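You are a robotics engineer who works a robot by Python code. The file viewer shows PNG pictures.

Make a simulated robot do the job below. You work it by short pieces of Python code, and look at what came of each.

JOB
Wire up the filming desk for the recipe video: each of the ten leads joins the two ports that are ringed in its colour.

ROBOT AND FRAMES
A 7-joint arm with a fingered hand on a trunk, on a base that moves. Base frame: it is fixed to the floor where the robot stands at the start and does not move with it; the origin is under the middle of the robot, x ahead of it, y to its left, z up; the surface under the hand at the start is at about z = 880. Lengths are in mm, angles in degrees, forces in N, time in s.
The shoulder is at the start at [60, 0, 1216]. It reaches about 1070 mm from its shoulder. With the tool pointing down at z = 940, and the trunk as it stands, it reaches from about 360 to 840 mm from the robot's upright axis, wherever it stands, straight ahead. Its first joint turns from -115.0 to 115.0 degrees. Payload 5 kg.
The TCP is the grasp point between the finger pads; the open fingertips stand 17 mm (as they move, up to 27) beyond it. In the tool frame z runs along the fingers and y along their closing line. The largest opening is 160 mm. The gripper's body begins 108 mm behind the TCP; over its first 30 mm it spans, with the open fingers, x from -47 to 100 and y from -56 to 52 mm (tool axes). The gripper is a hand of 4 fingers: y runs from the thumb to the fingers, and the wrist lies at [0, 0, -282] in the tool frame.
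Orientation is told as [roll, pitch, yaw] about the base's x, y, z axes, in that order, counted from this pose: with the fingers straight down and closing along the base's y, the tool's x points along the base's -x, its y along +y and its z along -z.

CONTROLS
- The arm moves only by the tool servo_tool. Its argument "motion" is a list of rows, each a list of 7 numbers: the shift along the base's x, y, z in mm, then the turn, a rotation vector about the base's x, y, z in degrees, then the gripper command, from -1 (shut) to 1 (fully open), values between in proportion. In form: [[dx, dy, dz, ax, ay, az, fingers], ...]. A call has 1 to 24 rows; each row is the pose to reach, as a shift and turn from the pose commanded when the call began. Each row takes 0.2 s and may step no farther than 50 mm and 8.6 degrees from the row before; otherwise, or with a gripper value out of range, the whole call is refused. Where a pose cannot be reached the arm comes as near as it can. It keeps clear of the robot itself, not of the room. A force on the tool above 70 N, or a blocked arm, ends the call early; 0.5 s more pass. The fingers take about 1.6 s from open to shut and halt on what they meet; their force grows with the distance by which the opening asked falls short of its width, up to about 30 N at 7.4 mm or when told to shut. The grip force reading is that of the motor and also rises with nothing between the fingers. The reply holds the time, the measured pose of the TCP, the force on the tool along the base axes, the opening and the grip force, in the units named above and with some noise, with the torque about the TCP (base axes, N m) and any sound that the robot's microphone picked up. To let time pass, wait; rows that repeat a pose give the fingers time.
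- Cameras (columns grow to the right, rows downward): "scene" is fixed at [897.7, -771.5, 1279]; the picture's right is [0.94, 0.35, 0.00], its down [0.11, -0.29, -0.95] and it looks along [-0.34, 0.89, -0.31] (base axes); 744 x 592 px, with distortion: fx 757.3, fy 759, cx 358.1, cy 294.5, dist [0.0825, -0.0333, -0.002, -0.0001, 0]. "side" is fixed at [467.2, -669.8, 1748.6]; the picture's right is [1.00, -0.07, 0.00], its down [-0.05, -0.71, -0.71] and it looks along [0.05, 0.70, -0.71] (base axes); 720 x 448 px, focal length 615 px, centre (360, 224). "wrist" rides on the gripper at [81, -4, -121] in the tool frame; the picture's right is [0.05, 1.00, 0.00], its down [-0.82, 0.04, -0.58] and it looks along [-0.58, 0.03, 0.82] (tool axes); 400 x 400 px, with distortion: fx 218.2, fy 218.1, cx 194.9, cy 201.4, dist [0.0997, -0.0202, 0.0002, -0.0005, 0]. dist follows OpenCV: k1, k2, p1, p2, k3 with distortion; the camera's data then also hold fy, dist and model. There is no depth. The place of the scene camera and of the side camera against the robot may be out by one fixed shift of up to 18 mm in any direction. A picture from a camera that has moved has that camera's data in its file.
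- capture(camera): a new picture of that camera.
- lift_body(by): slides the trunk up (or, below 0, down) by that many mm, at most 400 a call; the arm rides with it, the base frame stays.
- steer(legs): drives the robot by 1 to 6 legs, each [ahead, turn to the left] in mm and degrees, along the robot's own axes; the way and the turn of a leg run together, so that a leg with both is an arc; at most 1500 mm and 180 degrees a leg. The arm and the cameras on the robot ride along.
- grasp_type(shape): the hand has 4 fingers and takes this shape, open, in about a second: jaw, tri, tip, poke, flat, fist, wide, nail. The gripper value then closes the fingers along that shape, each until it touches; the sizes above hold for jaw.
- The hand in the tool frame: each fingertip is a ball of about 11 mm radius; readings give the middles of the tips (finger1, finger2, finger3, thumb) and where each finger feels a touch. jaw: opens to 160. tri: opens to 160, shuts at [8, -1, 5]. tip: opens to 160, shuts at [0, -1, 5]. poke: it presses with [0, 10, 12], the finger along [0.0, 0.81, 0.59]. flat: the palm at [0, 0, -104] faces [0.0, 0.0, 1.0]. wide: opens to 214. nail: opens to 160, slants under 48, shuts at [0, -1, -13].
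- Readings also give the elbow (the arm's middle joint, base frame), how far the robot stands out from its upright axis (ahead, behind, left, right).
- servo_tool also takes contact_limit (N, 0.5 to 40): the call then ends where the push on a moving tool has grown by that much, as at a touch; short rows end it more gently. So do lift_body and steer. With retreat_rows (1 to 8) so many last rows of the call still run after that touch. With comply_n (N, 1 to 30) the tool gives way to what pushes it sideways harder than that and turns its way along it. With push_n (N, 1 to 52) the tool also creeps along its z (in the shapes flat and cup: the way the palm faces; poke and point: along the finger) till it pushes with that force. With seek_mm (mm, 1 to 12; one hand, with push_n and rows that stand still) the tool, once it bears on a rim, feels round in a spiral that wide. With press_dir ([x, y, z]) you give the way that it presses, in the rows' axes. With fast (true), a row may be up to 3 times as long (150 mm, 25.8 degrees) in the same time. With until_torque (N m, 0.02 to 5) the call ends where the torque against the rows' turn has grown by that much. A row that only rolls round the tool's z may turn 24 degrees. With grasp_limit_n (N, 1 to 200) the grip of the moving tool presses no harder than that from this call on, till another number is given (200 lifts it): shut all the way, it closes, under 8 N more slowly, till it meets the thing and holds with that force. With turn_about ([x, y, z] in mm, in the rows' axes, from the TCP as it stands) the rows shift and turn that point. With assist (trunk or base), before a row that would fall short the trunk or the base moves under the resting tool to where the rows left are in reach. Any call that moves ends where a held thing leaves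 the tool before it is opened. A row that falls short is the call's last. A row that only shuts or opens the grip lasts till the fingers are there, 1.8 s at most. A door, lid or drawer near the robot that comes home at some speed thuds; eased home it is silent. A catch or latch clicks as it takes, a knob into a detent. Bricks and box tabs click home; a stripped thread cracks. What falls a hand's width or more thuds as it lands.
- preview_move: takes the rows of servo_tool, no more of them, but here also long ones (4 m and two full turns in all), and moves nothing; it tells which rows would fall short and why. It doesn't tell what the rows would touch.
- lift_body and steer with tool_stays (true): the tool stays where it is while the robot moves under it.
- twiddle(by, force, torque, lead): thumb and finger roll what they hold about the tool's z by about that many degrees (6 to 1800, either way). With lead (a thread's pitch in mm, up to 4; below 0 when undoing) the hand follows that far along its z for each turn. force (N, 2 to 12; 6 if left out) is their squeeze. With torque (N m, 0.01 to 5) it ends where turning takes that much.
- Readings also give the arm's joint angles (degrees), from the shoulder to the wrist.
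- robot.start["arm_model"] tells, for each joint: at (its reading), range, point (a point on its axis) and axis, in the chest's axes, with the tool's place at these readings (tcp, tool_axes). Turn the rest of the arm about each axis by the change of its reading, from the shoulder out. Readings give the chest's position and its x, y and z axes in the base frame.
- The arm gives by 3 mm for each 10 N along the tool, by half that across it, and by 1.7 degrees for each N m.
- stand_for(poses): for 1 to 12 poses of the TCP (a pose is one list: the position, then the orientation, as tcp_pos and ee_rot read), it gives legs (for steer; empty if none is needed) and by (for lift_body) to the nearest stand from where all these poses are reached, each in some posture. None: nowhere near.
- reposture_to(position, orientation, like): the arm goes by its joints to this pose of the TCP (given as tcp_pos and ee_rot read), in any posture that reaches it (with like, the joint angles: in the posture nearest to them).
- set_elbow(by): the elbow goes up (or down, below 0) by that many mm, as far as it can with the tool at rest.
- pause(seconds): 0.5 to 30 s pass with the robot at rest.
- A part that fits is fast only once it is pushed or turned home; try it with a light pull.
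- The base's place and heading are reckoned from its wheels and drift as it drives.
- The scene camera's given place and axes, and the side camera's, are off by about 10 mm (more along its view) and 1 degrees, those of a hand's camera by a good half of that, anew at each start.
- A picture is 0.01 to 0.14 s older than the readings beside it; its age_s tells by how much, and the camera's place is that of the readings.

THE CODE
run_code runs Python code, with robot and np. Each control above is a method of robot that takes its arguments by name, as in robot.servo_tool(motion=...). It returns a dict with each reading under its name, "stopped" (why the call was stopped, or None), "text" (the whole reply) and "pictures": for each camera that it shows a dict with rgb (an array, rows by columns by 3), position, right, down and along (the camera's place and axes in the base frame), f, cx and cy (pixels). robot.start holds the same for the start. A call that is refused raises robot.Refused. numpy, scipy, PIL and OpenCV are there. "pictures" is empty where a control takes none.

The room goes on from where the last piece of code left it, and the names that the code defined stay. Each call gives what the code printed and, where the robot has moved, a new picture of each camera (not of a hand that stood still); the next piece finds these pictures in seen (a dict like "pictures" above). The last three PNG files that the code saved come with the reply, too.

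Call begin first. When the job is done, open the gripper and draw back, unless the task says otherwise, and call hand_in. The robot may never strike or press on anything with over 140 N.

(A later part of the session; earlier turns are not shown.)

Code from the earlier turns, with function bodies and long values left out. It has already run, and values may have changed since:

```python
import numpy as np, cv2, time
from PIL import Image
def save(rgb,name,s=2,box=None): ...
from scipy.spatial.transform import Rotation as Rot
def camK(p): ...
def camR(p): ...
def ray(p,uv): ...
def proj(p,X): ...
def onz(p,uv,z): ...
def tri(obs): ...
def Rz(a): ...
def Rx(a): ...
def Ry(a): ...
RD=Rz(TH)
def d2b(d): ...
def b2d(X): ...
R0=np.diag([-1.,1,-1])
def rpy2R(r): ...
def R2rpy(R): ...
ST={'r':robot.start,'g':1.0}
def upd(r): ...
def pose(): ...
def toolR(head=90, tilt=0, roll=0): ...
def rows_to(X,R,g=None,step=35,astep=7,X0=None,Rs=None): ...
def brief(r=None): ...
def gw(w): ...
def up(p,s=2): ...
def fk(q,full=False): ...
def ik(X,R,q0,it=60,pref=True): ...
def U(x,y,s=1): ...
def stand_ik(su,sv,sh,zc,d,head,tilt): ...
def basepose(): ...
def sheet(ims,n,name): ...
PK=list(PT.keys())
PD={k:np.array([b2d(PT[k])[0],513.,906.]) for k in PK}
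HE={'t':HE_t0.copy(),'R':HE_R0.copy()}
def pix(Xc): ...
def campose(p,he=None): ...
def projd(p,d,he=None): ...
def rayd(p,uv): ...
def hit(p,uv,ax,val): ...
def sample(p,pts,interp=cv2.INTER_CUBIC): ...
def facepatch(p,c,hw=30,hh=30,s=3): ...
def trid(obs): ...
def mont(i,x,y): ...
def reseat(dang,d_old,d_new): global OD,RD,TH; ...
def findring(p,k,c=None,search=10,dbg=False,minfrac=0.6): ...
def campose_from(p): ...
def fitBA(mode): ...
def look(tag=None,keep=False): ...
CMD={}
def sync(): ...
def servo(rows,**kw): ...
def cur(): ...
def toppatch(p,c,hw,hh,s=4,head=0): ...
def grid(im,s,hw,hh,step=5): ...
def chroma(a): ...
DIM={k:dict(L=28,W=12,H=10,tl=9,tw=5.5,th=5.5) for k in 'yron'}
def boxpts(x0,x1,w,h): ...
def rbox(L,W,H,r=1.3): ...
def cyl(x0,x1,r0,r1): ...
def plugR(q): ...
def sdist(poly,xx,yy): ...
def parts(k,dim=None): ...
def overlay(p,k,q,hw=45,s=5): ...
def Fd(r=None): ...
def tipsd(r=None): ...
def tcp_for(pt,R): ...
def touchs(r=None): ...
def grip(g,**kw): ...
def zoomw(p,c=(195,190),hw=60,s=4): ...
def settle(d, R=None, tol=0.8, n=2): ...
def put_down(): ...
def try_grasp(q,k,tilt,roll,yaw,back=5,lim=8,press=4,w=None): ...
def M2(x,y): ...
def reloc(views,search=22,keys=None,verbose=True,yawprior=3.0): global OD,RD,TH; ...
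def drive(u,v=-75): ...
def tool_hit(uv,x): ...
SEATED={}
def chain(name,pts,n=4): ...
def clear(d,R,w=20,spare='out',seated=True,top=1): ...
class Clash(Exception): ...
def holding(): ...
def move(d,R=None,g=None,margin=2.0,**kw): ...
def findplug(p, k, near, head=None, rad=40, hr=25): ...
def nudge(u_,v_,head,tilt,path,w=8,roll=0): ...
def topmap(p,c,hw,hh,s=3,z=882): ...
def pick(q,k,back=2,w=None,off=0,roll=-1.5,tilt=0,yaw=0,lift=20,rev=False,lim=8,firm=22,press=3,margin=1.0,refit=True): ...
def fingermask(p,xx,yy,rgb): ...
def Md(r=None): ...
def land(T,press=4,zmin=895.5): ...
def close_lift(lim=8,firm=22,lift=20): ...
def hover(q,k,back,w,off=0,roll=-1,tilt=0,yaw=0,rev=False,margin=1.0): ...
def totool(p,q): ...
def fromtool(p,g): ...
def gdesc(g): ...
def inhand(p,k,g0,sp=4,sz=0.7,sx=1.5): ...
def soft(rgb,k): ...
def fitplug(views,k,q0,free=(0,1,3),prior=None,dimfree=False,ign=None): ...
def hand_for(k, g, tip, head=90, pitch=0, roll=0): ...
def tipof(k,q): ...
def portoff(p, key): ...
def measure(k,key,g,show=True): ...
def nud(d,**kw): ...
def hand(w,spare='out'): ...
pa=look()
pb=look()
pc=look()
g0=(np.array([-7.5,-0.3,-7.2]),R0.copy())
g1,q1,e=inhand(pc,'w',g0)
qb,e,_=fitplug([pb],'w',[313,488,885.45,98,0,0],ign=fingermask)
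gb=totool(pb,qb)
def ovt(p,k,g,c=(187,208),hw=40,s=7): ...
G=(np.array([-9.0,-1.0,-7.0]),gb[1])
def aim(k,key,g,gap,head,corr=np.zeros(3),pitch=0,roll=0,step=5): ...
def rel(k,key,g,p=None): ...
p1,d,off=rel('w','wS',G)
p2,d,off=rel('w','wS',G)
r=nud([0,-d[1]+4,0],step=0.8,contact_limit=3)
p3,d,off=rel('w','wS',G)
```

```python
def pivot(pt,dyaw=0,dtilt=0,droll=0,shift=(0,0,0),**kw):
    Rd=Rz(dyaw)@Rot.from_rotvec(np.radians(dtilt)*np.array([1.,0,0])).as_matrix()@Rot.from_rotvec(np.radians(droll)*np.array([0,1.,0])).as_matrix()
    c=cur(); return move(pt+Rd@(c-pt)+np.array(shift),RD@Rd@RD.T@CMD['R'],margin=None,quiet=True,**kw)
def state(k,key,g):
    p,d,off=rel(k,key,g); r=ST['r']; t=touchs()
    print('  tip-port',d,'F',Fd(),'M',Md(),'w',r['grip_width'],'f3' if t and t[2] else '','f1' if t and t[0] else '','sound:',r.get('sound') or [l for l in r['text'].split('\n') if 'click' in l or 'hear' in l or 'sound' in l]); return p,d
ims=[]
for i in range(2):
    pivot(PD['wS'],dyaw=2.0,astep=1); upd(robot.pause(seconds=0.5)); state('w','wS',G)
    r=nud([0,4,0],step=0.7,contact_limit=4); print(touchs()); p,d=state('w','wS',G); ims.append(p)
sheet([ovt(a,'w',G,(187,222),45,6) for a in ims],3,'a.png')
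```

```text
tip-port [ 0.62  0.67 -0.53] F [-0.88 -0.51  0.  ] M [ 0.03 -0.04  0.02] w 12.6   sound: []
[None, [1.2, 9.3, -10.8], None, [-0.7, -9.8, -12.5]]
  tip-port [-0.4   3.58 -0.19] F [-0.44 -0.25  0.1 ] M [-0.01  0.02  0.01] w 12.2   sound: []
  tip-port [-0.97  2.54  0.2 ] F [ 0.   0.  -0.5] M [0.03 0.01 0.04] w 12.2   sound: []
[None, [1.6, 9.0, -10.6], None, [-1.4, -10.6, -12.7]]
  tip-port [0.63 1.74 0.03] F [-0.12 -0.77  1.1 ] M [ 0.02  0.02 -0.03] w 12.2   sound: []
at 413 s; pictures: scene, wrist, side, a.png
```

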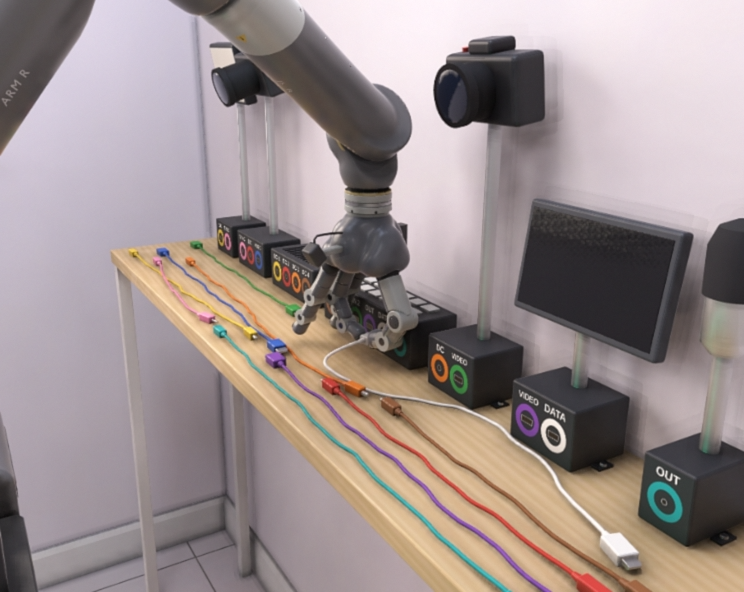

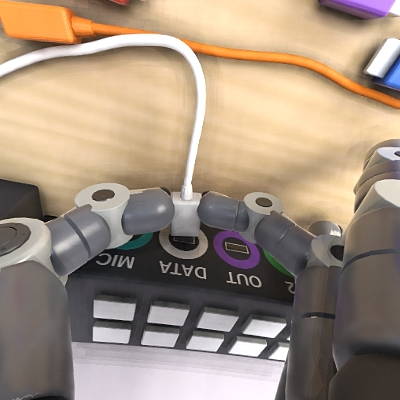

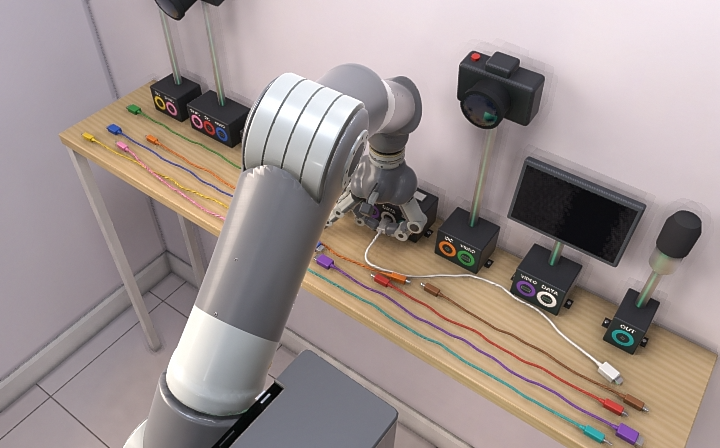

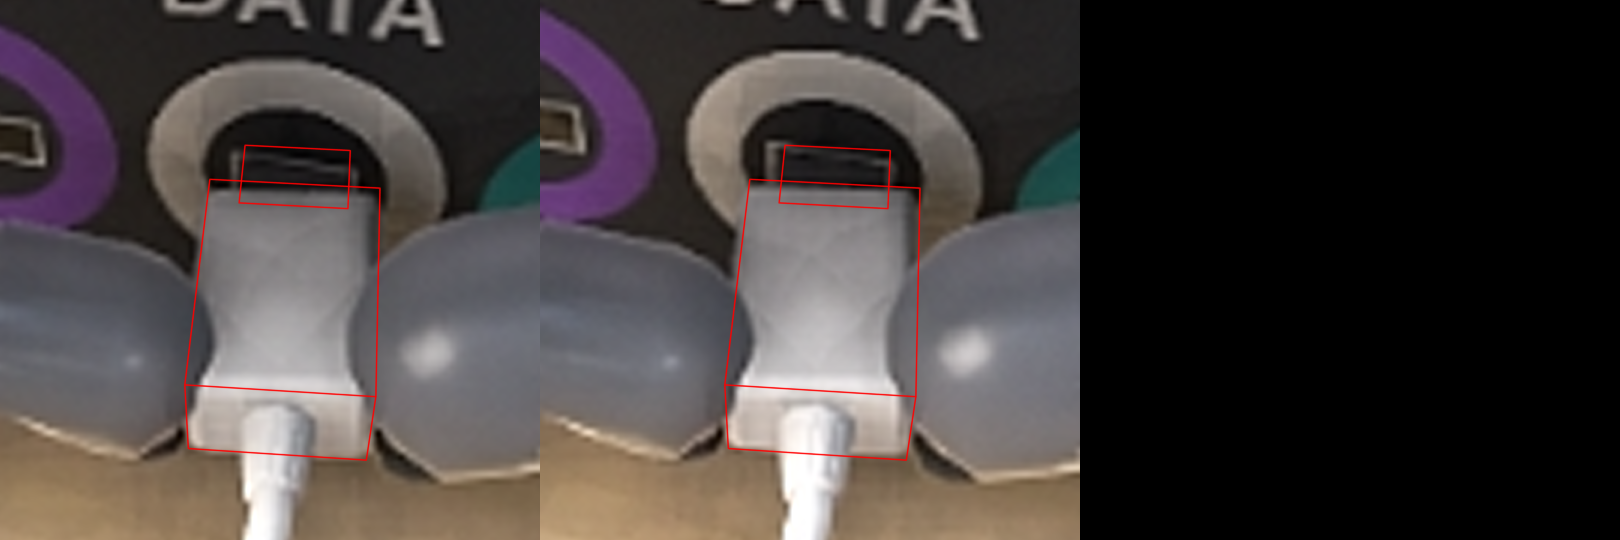

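```python
def bright(im,g=0.55): return (255*(im/255.)**g).astype(np.uint8)
ims=[look()]
pivot(PD['wS'],dyaw=-1.5,astep=1); upd(robot.pause(seconds=0.5)); brief()
for i in range(6):
    r=nud([0,0.8,0]); upd(robot.pause(seconds=0.6)); p,d=state('w','wS',G)
    if Fd()[1]<-8: break
ims.append(p)
sheet([bright(zoomw(a,(187,235),30,11)) for a in ims],2,'a.png')
```

```text
t 414.1 uvz [325.85 483.94 903.3 ] roll,tilt,head [  0.5   -0.   100.23] F [-1.94 -1.43  0.  ] w 12.5 ff 25.0 J [ 92.  31.  20.  97. -29.  64. -98.] stop None
  tip-port [0.38 2.5  0.39] F [-0.74 -2.64 -0.7 ] M [0.01 0.01 0.05] w 12.5   sound: []
  tip-port [0.38 2.5  0.39] F [-1.43 -3.38 -1.2 ] M [0.01 0.01 0.02] w 12.5   sound: []
  tip-port [0.08 2.83 0.22] F [-1.06 -3.19  0.7 ] M [ 0.02 -0.01  0.04] w 12.5   sound: []
  tip-port [-0.23  3.49  0.18] F [-1.11 -4.96  0.  ] M [0.07 0.03 0.05] w 12.5   sound: []
  tip-port [-0.24  3.49  0.18] F [-1.3  -4.73  0.8 ] M [0.05 0.02 0.04] w 12.5   sound: []
  tip-port [-0.74  3.6   0.22] F [-0.64 -5.34 -0.2 ] M [0.09 0.02 0.05] w 12.5   sound: []
at 420 s; pictures: scene, wrist, side, a.png
```

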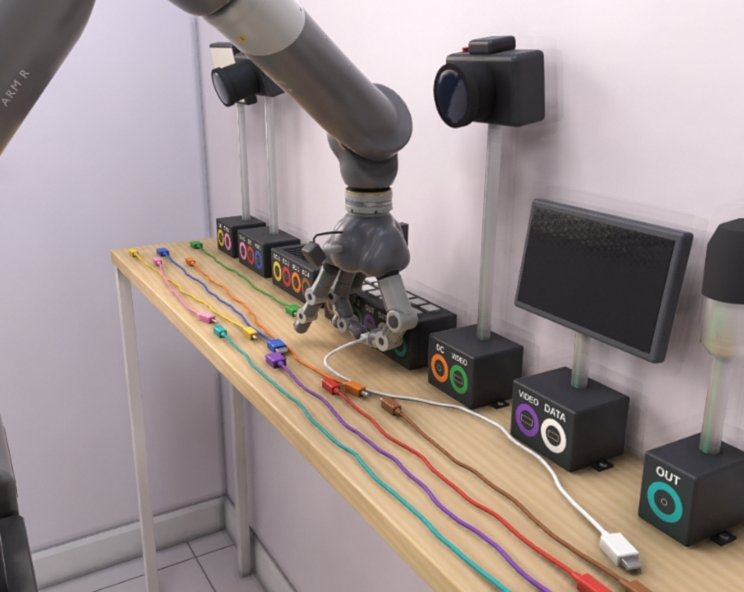

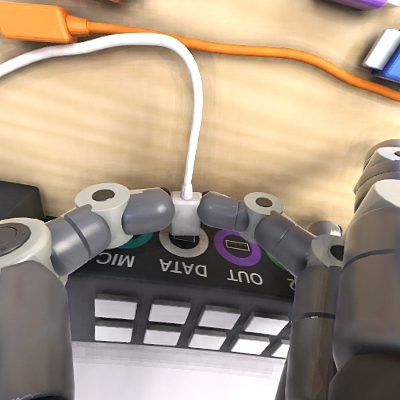

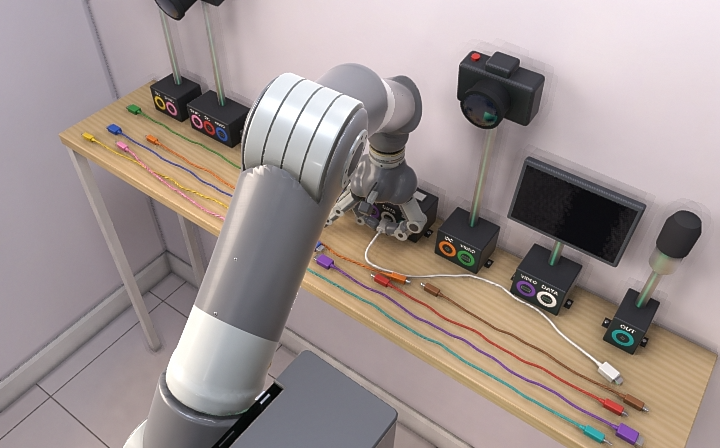

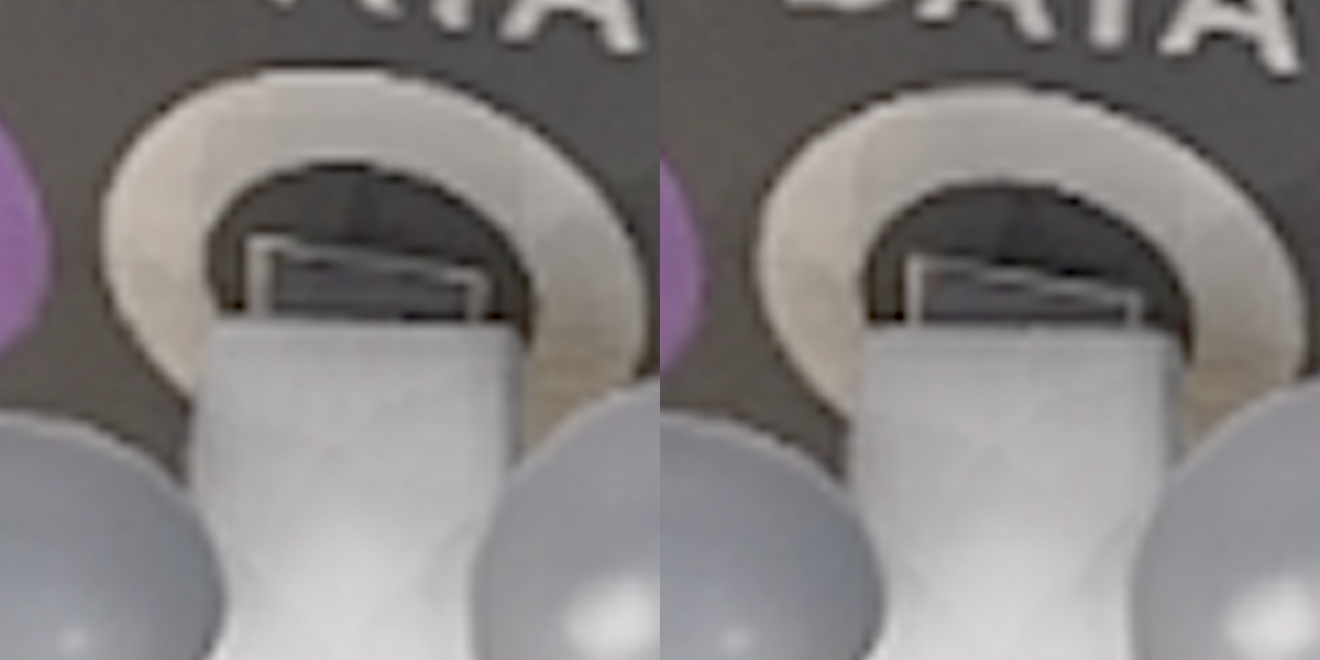

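```python
def push(F,n=6,dirn=(0,1,0),**kw):
    return servo([[0,0,0,0,0,0,ST['g']]]*n,push_n=F,press_dir=[float(v) for v in RD@np.array(dirn,float)],**kw)
ims=[]
for F in (7,10):
    r=push(F); brief(); print([l for l in r['text'].split('\n') if l.split(':')[0] not in ('clock','tcp_pos','ee_rot','wrist_force','moment','grip_width','finger_force','shape','fingertips','joint angles','elbow','chest position','chest axes','stands out','robot x, y, heading','trunk travel left (down, up)')]); p,d=state('w','wS',G); ims.append(p)
    if not holding(): break
sheet([bright(zoomw(a,(187,225),45,7)) for a in ims],2,'a.png')
```

```text
t 421.2 uvz [325.49 484.96 902.9 ] roll,tilt,head [  0.6   -0.   100.23] F [-0.78 -6.4   1.1 ] w 12.2 ff 24.8 J [ 92.  31.  20.  96. -29.  64. -98.] stop None
['mean force: [-4.76, -4.57, 0.34]', 'touch: [-, [0.9, 9.1, -11.4], -, [-1.1, -9.8, -13.0]]', "joints allow a turn about the tool's z of: [360.0, -80.0]", 'stops so far: 1']
  tip-port [-0.87  3.91  0.23] F [-0.78 -6.4   1.1 ] M [0.06 0.02 0.02] w 12.2   sound: []
t 422.6 uvz [325.75 485.58 901.2 ] roll,tilt,head [  0.6   -0.   100.23] F [-0.58 -9.81  0.2 ] w 12.2 ff 24.9 J [ 92.  31.  20.  96. -29.  64. -98.] stop None
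['mean force: [-6.44, -5.71, 0.46]', 'touch: [-, [1.1, 9.0, -10.7], [-41.2, 77.7, -43.1], [-0.7, -10.5, -12.8]]', "joints allow a turn about the tool's z of: [360.0, -80.0]", 'stops so far: 1']
  tip-port [ 0.09  4.34 -0.7 ] F [-0.58 -9.81  0.2 ] M [0.12 0.01 0.07] w 12.2 f3  sound: []
at 423 s; pictures: scene, wrist, side, a.png
```

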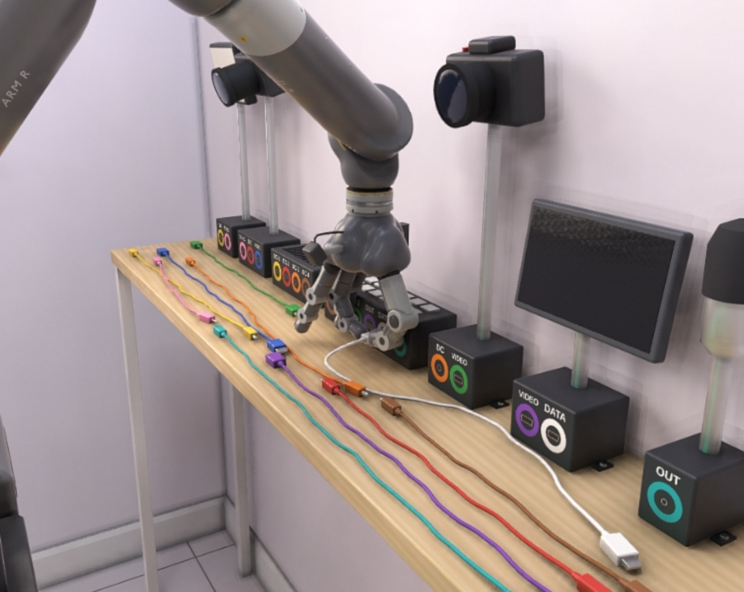

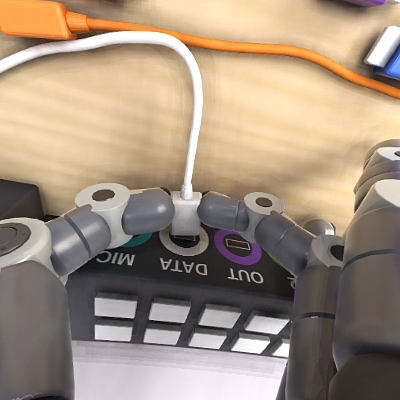

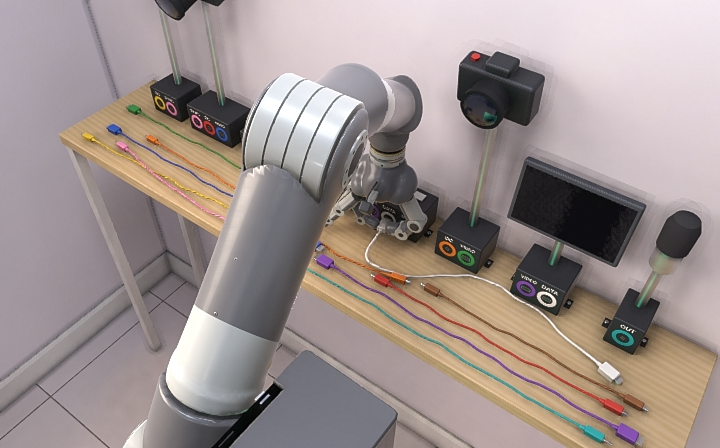

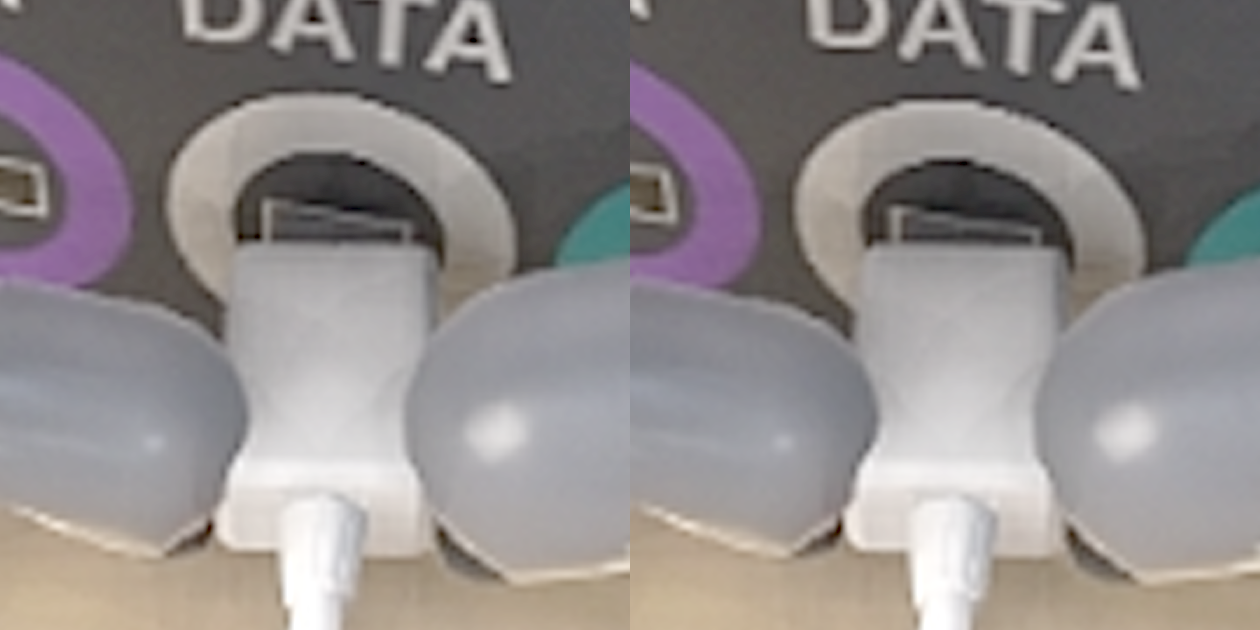

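```python
r=push(1.0,n=4); state('w','wS',G)
r=grip(gw(27),grasp_limit_n=200); brief(); pa=look()
nud([0,-8,25],step=5); nud([0,-15,10],step=8); pb=look(); brief()
sheet([bright(zoomw(pa,(187,225),45,7)),bright(zoomw(pb,(187,195),45,7))],2,'a.png')
```

```text
tip-port [-0.02  4.12 -0.62] F [-1.74 -1.66 -0.5 ] M [0.04 0.02 0.03] w 12.2   sound: []
t 425.1 uvz [325.76 485.72 901.1 ] roll,tilt,head [  0.6   -0.   100.23] F [-0.3  0.8  0.3] w 27.6 ff 0.0 J [ 92.  31.  20.  96. -29.  64. -98.] stop None
t 427.8 uvz [326.56 462.35 938.3 ] roll,tilt,head [  0.5    0.2  100.03] F [0.59 0.39 0.9 ] w 27.7 ff 0.1 J [ 93.  25.  20.  99. -28.  67. -99.] stop None
at 428 s; pictures: scene, wrist, side, a.png
```

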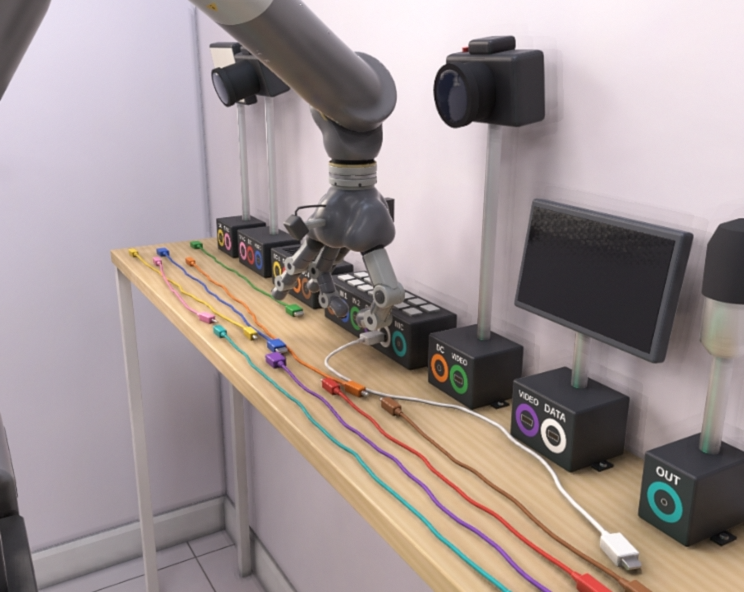

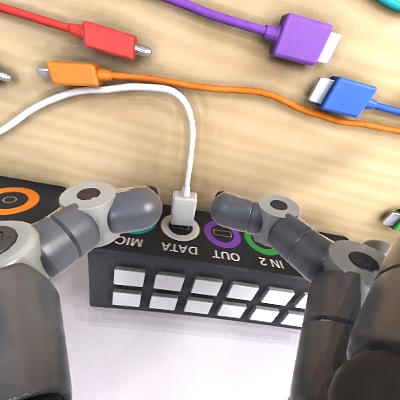

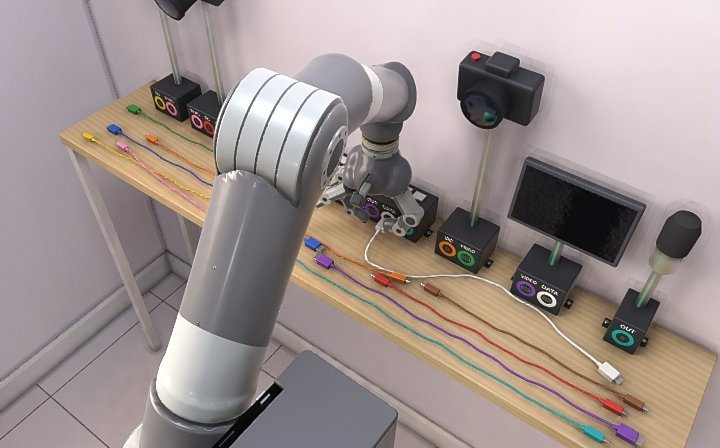

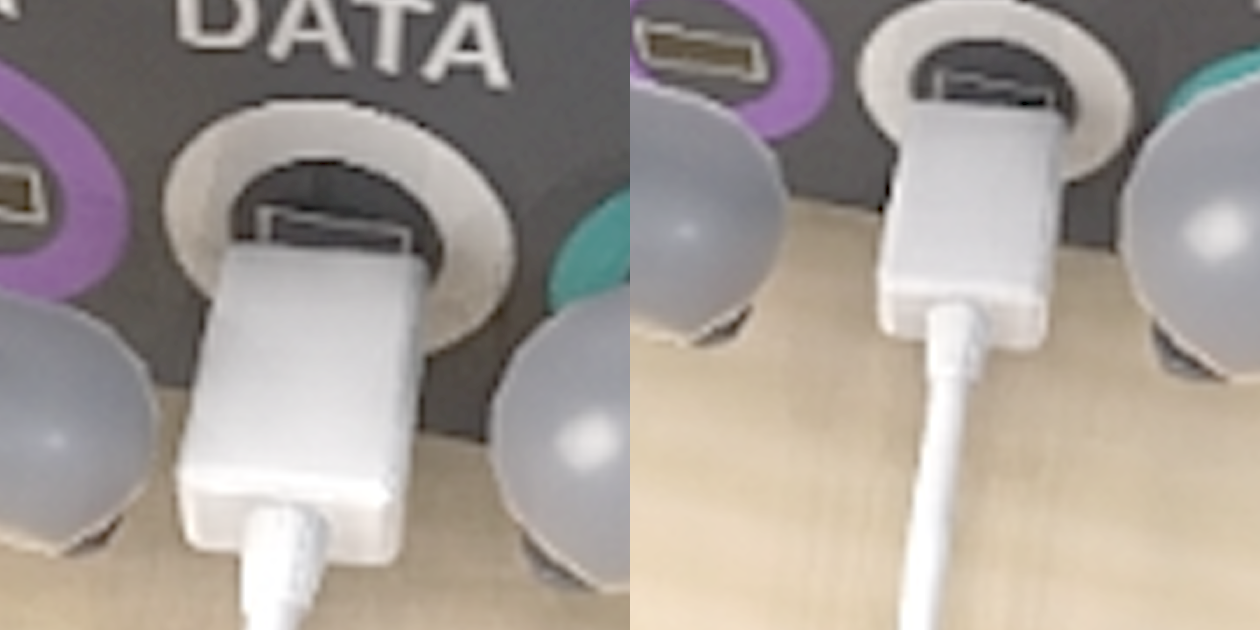

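```python
SKIP=('clock','tcp_pos','ee_rot','wrist_force','moment','grip_width','finger_force','shape','fingertips','joint angles','elbow','chest position','chest axes','stands out','robot x, y, heading','trunk travel left (down, up)','touch','mean force','stops so far',"joints allow a turn about the tool's z of")
def extra(r=None): return [l for l in (r or ST['r'])['text'].split('\n') if l.split(':')[0] not in SKIP]
def shape(sh):
    if ST['r']['shape']!=sh: upd(robot.grasp_type(shape=sh)); ST['g']=1.0
move([325,440,965],toolR(93,10)); shape('tip'); grip(gw(20))
R=toolR(94,20); T=tcp_for(PD['wS']+[0,-44,1],R); print(T,clear(T+[0,9,0],R,6,'in',top=2))
move(T+[0,0,25],R); p=look(); off=portoff(p,'wS'); print(off); T=T+off; move(T,step=5); settle(T); p1=look()
r=grip(-1,grasp_limit_n=10); brief(); print(touchs()); p2=look()
for F in (8,15):
    r=push(F,n=8); brief(); print(touchs(),Md(),extra()); 
p3=look()
sheet([bright(zoomw(a,(187,200),55,5)) for a in(p1,p2,p3)],3,'a.png')
```

```text
[321.93 467.34 915.31] [(4.3, 'f3', 'switch'), (15.7, 'f3', 'keys')]
None
Traceback (most recent call last):
  File "code65", line 8, in <module>
    move(T+[0,0,25],R); p=look(); off=portoff(p,'wS'); print(off); T=T+off; move(T,step=5); settle(T); p1=look()
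                                                                     ~^~~~
TypeError: unsupported operand type(s) for +: 'float' and 'NoneType'
at 434 s; pictures: scene, wrist, side
```

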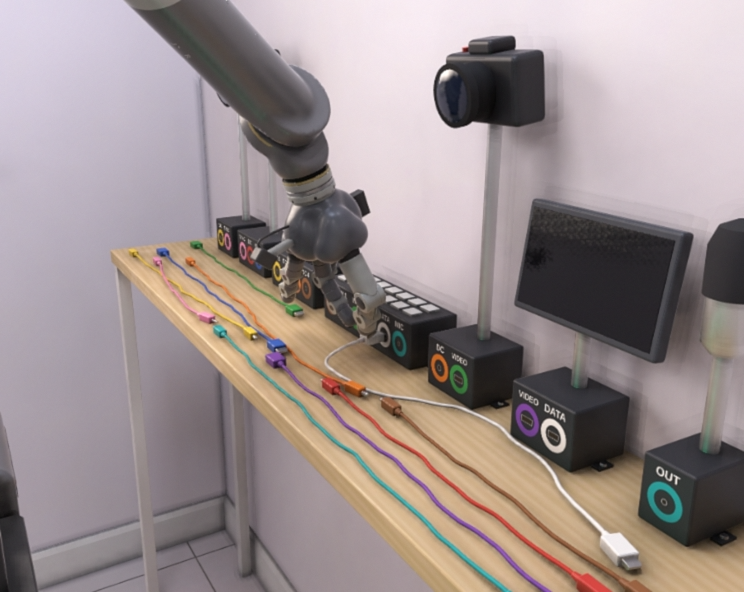

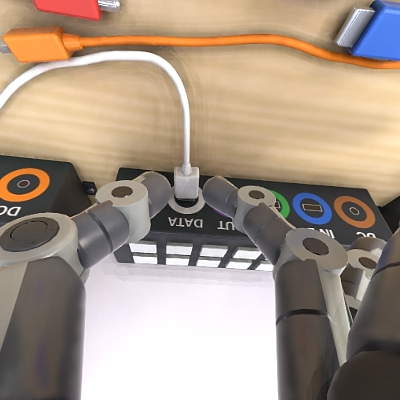

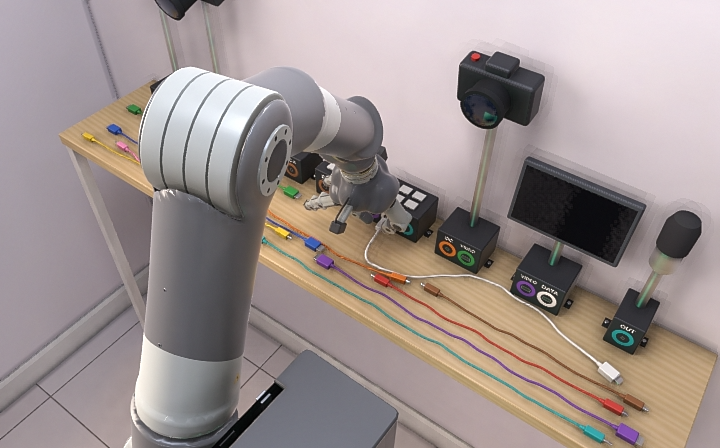

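```python
def portoff(p,key,span=170):
    o=[]
    for k in PK:
        if abs(PD[k][0]-PD[key][0])<span:
            f=findring(p,k,search=5,minfrac=0.3)
            if f: o.append(np.r_[(hit(p,f['uv'],2,909.8)-PD[k])[:2],f['q']**2/(1+(abs(PD[k][0]-PD[key][0])/45)**2)])
    if not o: return None
    o=np.array(o); return np.r_[np.average(o[:,:2],0,o[:,2]),0]
off=portoff(p,'wS'); print(off); T=T+off; move(T,step=5); settle(T); p1=look()
r=grip(-1,grasp_limit_n=10); brief(); print(touchs()); p2=look()
for F in (8,15):
    r=push(F,n=8); brief(); print(touchs(),Md(),extra()); 
p3=look()
sheet([bright(zoomw(a,(187,200),55,5)) for a in(p1,p2,p3)],3,'a.png')
```

```text
[-0.3   0.19  0.  ]
t 437.9 uvz [320.99 468.25 916.4 ] roll,tilt,head [-0.3  19.8  93.83] F [ 0.87 -2.96 -0.9 ] w 6.2 ff 5.5 J [ 89.  17.  16. 118. -27.  32. -73.] stop None
[None, [-3.6, 2.7, 7.2], None, [-8.6, -10.9, 6.6]]
t 439.6 uvz [321.25 470.07 916.3 ] roll,tilt,head [-0.3  19.6  93.73] F [ 1.28 -7.38  0.1 ] w 4.5 ff 9.9 J [ 88.  17.  16. 117. -27.  33. -73.] stop None
[None, [-3.4, 1.4, 7.7], None, [-7.3, -11.5, 6.5]] [-0.01 -0.02 -0.07] []
t 441.7 uvz [320.83 475.42 915.5 ] roll,tilt,head [-0.3  19.4  93.53] F [  1.18 -14.39  -0.3 ] w 4.2 ff 10.1 J [ 88.  18.  16. 116. -27.  33. -73.] stop None
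[None, [-3.7, 3.8, 7.0], None, [-7.5, -11.0, 6.9]] [-0.04 -0.03 -0.17] ['heard: snap']
at 442 s; pictures: scene, wrist, side, a.png
```

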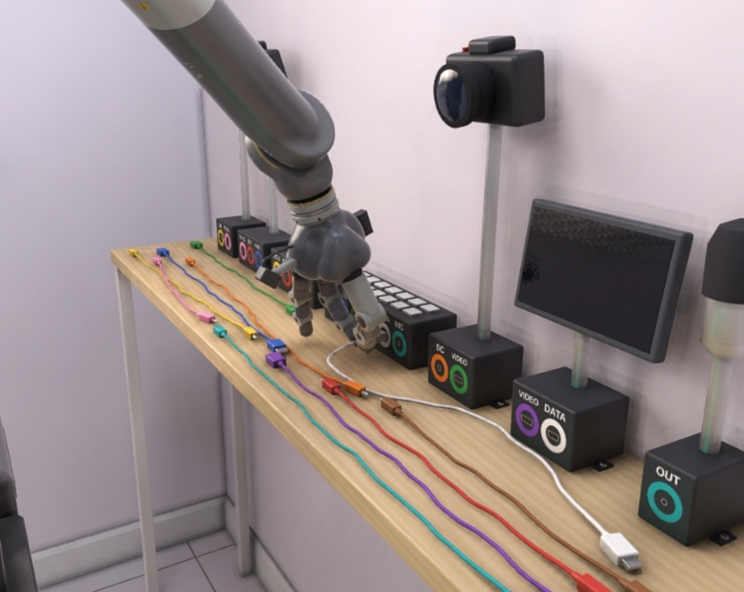

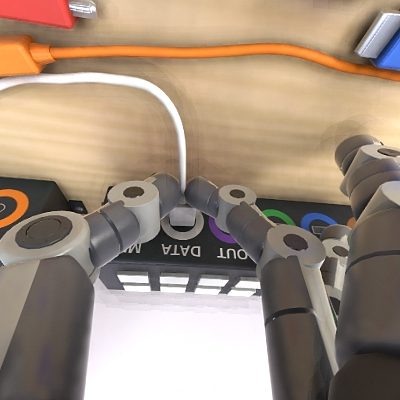

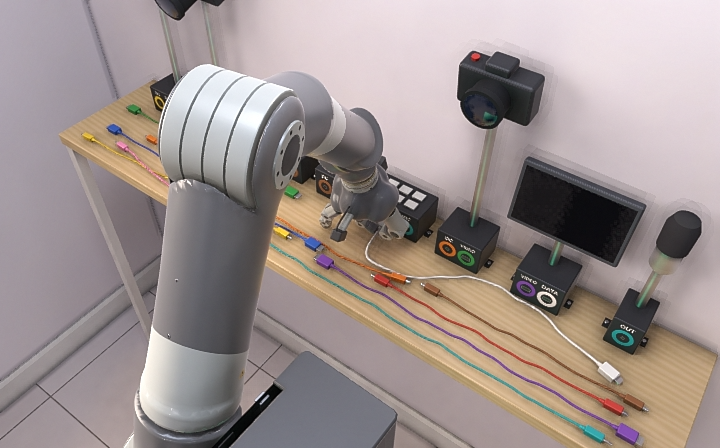

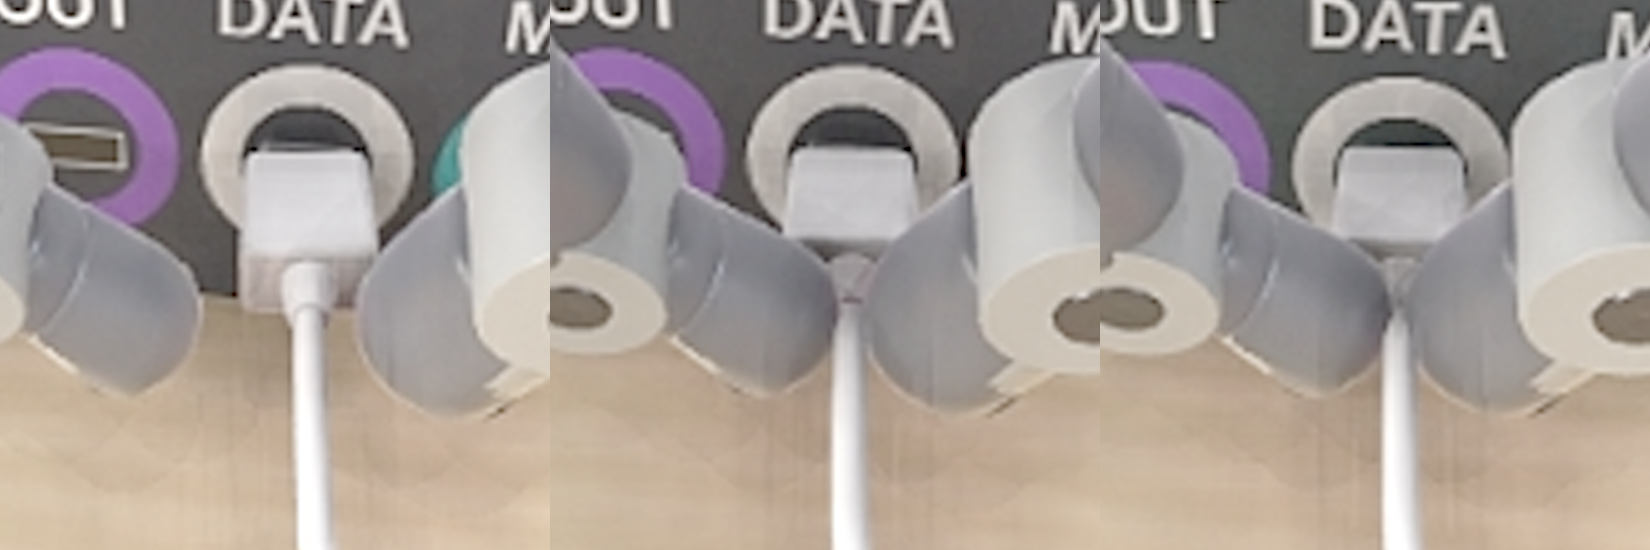

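```python
r=push(1,n=4); r=nud([0,-4,0],step=0.5,contact_limit=3); brief(); print(touchs(),extra())
r=grip(gw(22),grasp_limit_n=200); nud([0,-5,35],step=6); move([322,470,975],toolR(92,-5),g=gw(60)); p=look()
SEATED['wS']=1
qs=np.r_[PD['wS']+[0,-13.8,0],90,0,0]+np.r_[portoff(p,'wS'),0,0,0]
Image.fromarray(bright(overlay(p,'w',qs,35,8))).save('a.png')
```

```text
t 445.0 uvz [319.75 471.94 915.7 ] roll,tilt,head [-0.3  19.7  93.83] F [ 0.53  0.46 -0.6 ] w 4.1 ff 9.9 J [ 88.  18.  16. 117. -27.  32. -73.] stop stopped in row 9: the force on the tool changed by as much as was asked; the commanded pose now lies on the row's line, as far along as the tool got
[None, [-2.9, 0.0, 6.1], None, [-6.1, -10.1, 6.9]] ["stopped in row 9: the force on the tool changed by as much as was asked; the commanded pose now lies on the row's line, as far along as the tool got"]
at 449 s; pictures: scene, wrist, side, a.png
```

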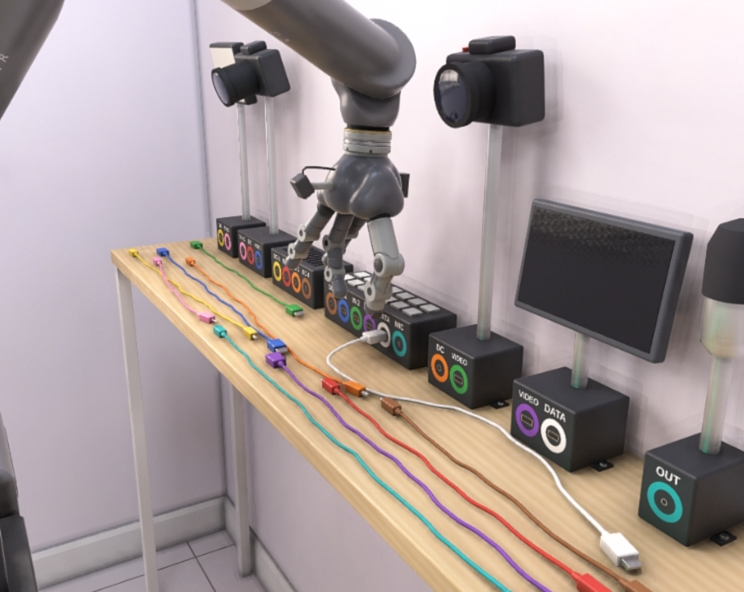

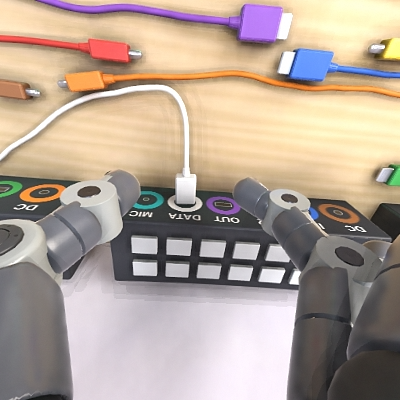

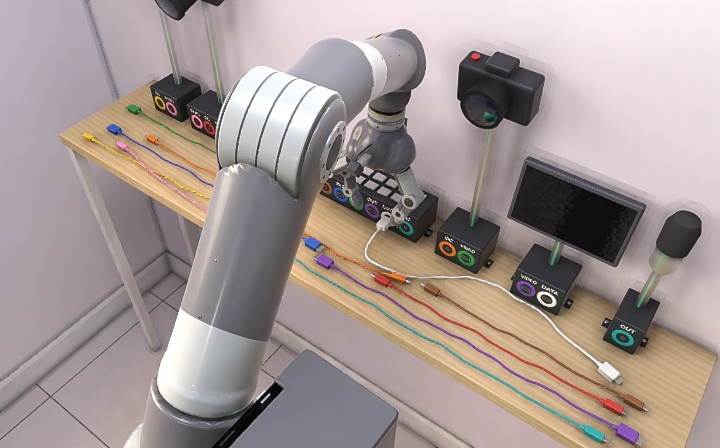

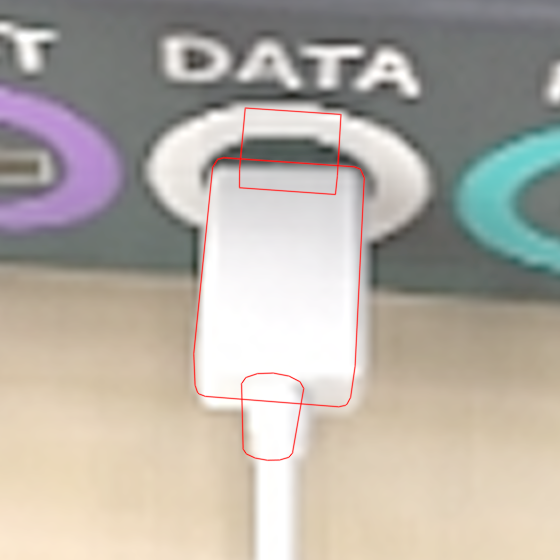

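```python
def survey(u,v=440,z=1000,tilt=-5,head=90,hw=130,hh=85,s=3,do_reloc=True):
    move([u,v,z],toolR(head,tilt),g=1.0)
    if ST['r']['grip_width']<140: grip(1.0,grasp_limit_n=200)
    p=look()
    if do_reloc: reloc(p)
    return p,topmap(p,[u,425],hw,hh,s)
move([350,400,1020],toolR(90,0)); drive(190)
p,m1=survey(130)
q,e,sc=findplug(p,'g',[107,480],0); print(q,e,sc)
for h in (180,172,165):
    R=toolR(h,0,-1); T=tcp_for(q[:3]+plugR(q)@[6,0,0],R); print(h,clear([T[0],T[1],899],R,27,top=2))
Image.fromarray(m1).save('a.png')
```

```text
reloc [-2.93  1.01  0.03] ['rP', 'oP', 'nP', 'nS', 'bS', 'gS'] rms 0.14 base [189.55 -73.65 180.1 ]
[107.55 479.38 885.45   0.42   0.     0.  ] 0.11892445123380148 0.89493406
180 [(-6.7, 'thumb', 'power'), (18.0, 'thumb', 'switch')]
172 [(-0.8, 'thumb', 'power'), (9.6, 'thumb', 'switch')]
165 [(2.3, 'thumb', 'switch'), (3.5, 'thumb', 'power')]
at 454 s; pictures: scene, wrist, side, a.png
```

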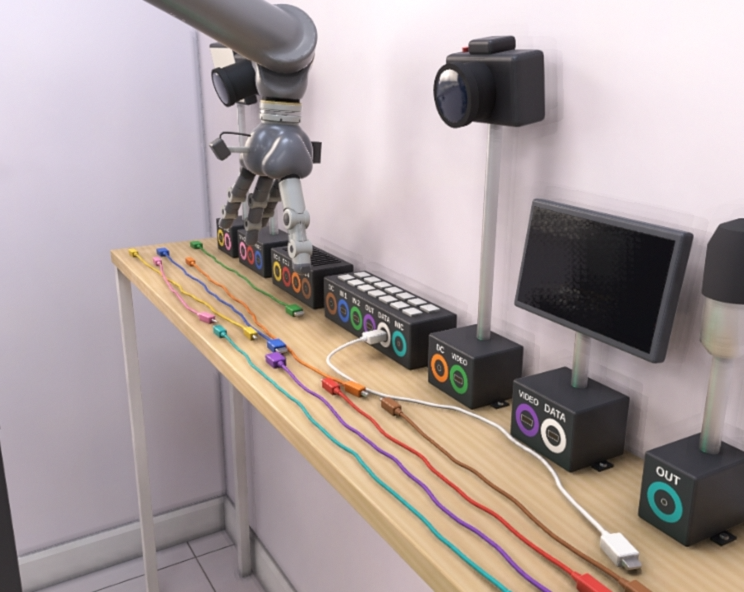

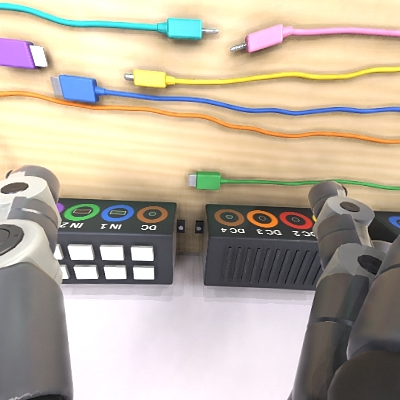

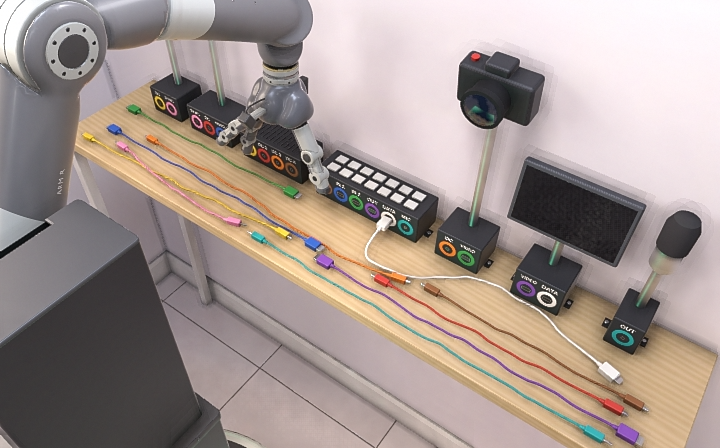

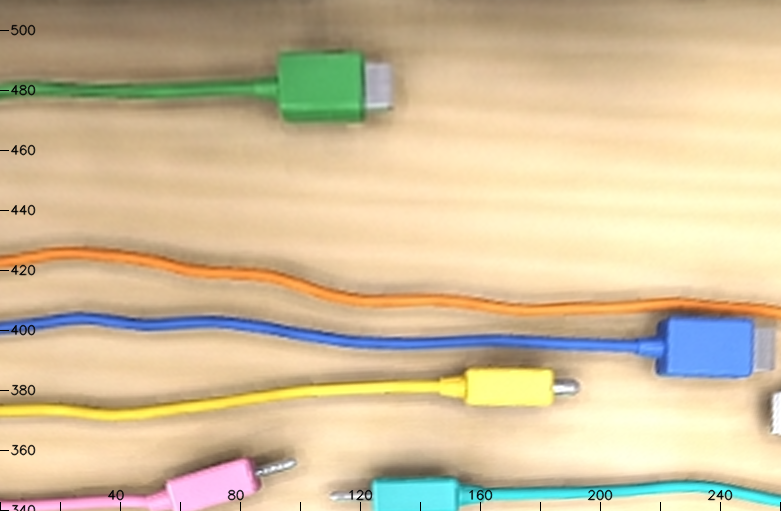

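```python
move([120,440,985],toolR(100,15),g=gw(8)); grip(gw(8))
R=toolR(101,21); T=tcp_for([108,499.5,0],R); print(clear([T[0],T[1],900],R,8,top=3))
ims=nudge(108,499.5,101,21,[(4,-22),(10,-52)])
p,m1=survey(130,do_reloc=False); q,e,sc=findplug(p,'g',[112,435],0,hr=40); print(q,e,sc)
Image.fromarray(m1).save('a.png')
```

```text
[(3.9, 'thumb', 'switch'), (4.7, 'fnail', 'power'), (13.0, 'thumb', 'keys')]
t 462.8 uvz [108.07 497.49 900.8 ] roll,tilt,head [ -0.1  21.1 100.9] F [-0.8 -0.3  1.8] w 8.0 ff 0.1 J [  95.   20.    6.  116.   -2.   27. -112.] stop stopped in row 14: the force on the tool changed by as much as was asked; the commanded pose now lies on the row's line, as far along as the tool got
[None, None, None, [7.8, -18.6, 19.1]]
t 465.0 uvz [112.07 475.61 900.4 ] roll,tilt,head [ -0.   21.2 100.9] F [0.37 0.19 0.7 ] w 7.4 ff 0.0 J [  96.   17.    6.  120.   -1.   26. -113.] stop None
None
t 467.0 uvz [118.51 445.63 901.1 ] roll,tilt,head [ -0.   21.2 100.9] F [-0.47  0.39  0.2 ] w 8.3 ff 0.1 J [  96.   14.    5.  125.    3.   24. -116.] stop None
[None, None, None, [8.3, -18.8, 19.3]]
[100.44 424.58 885.45 -15.05   0.     0.  ] 0.13408258897977962 0.9383309
at 470 s; pictures: scene, wrist, side, a.png
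```

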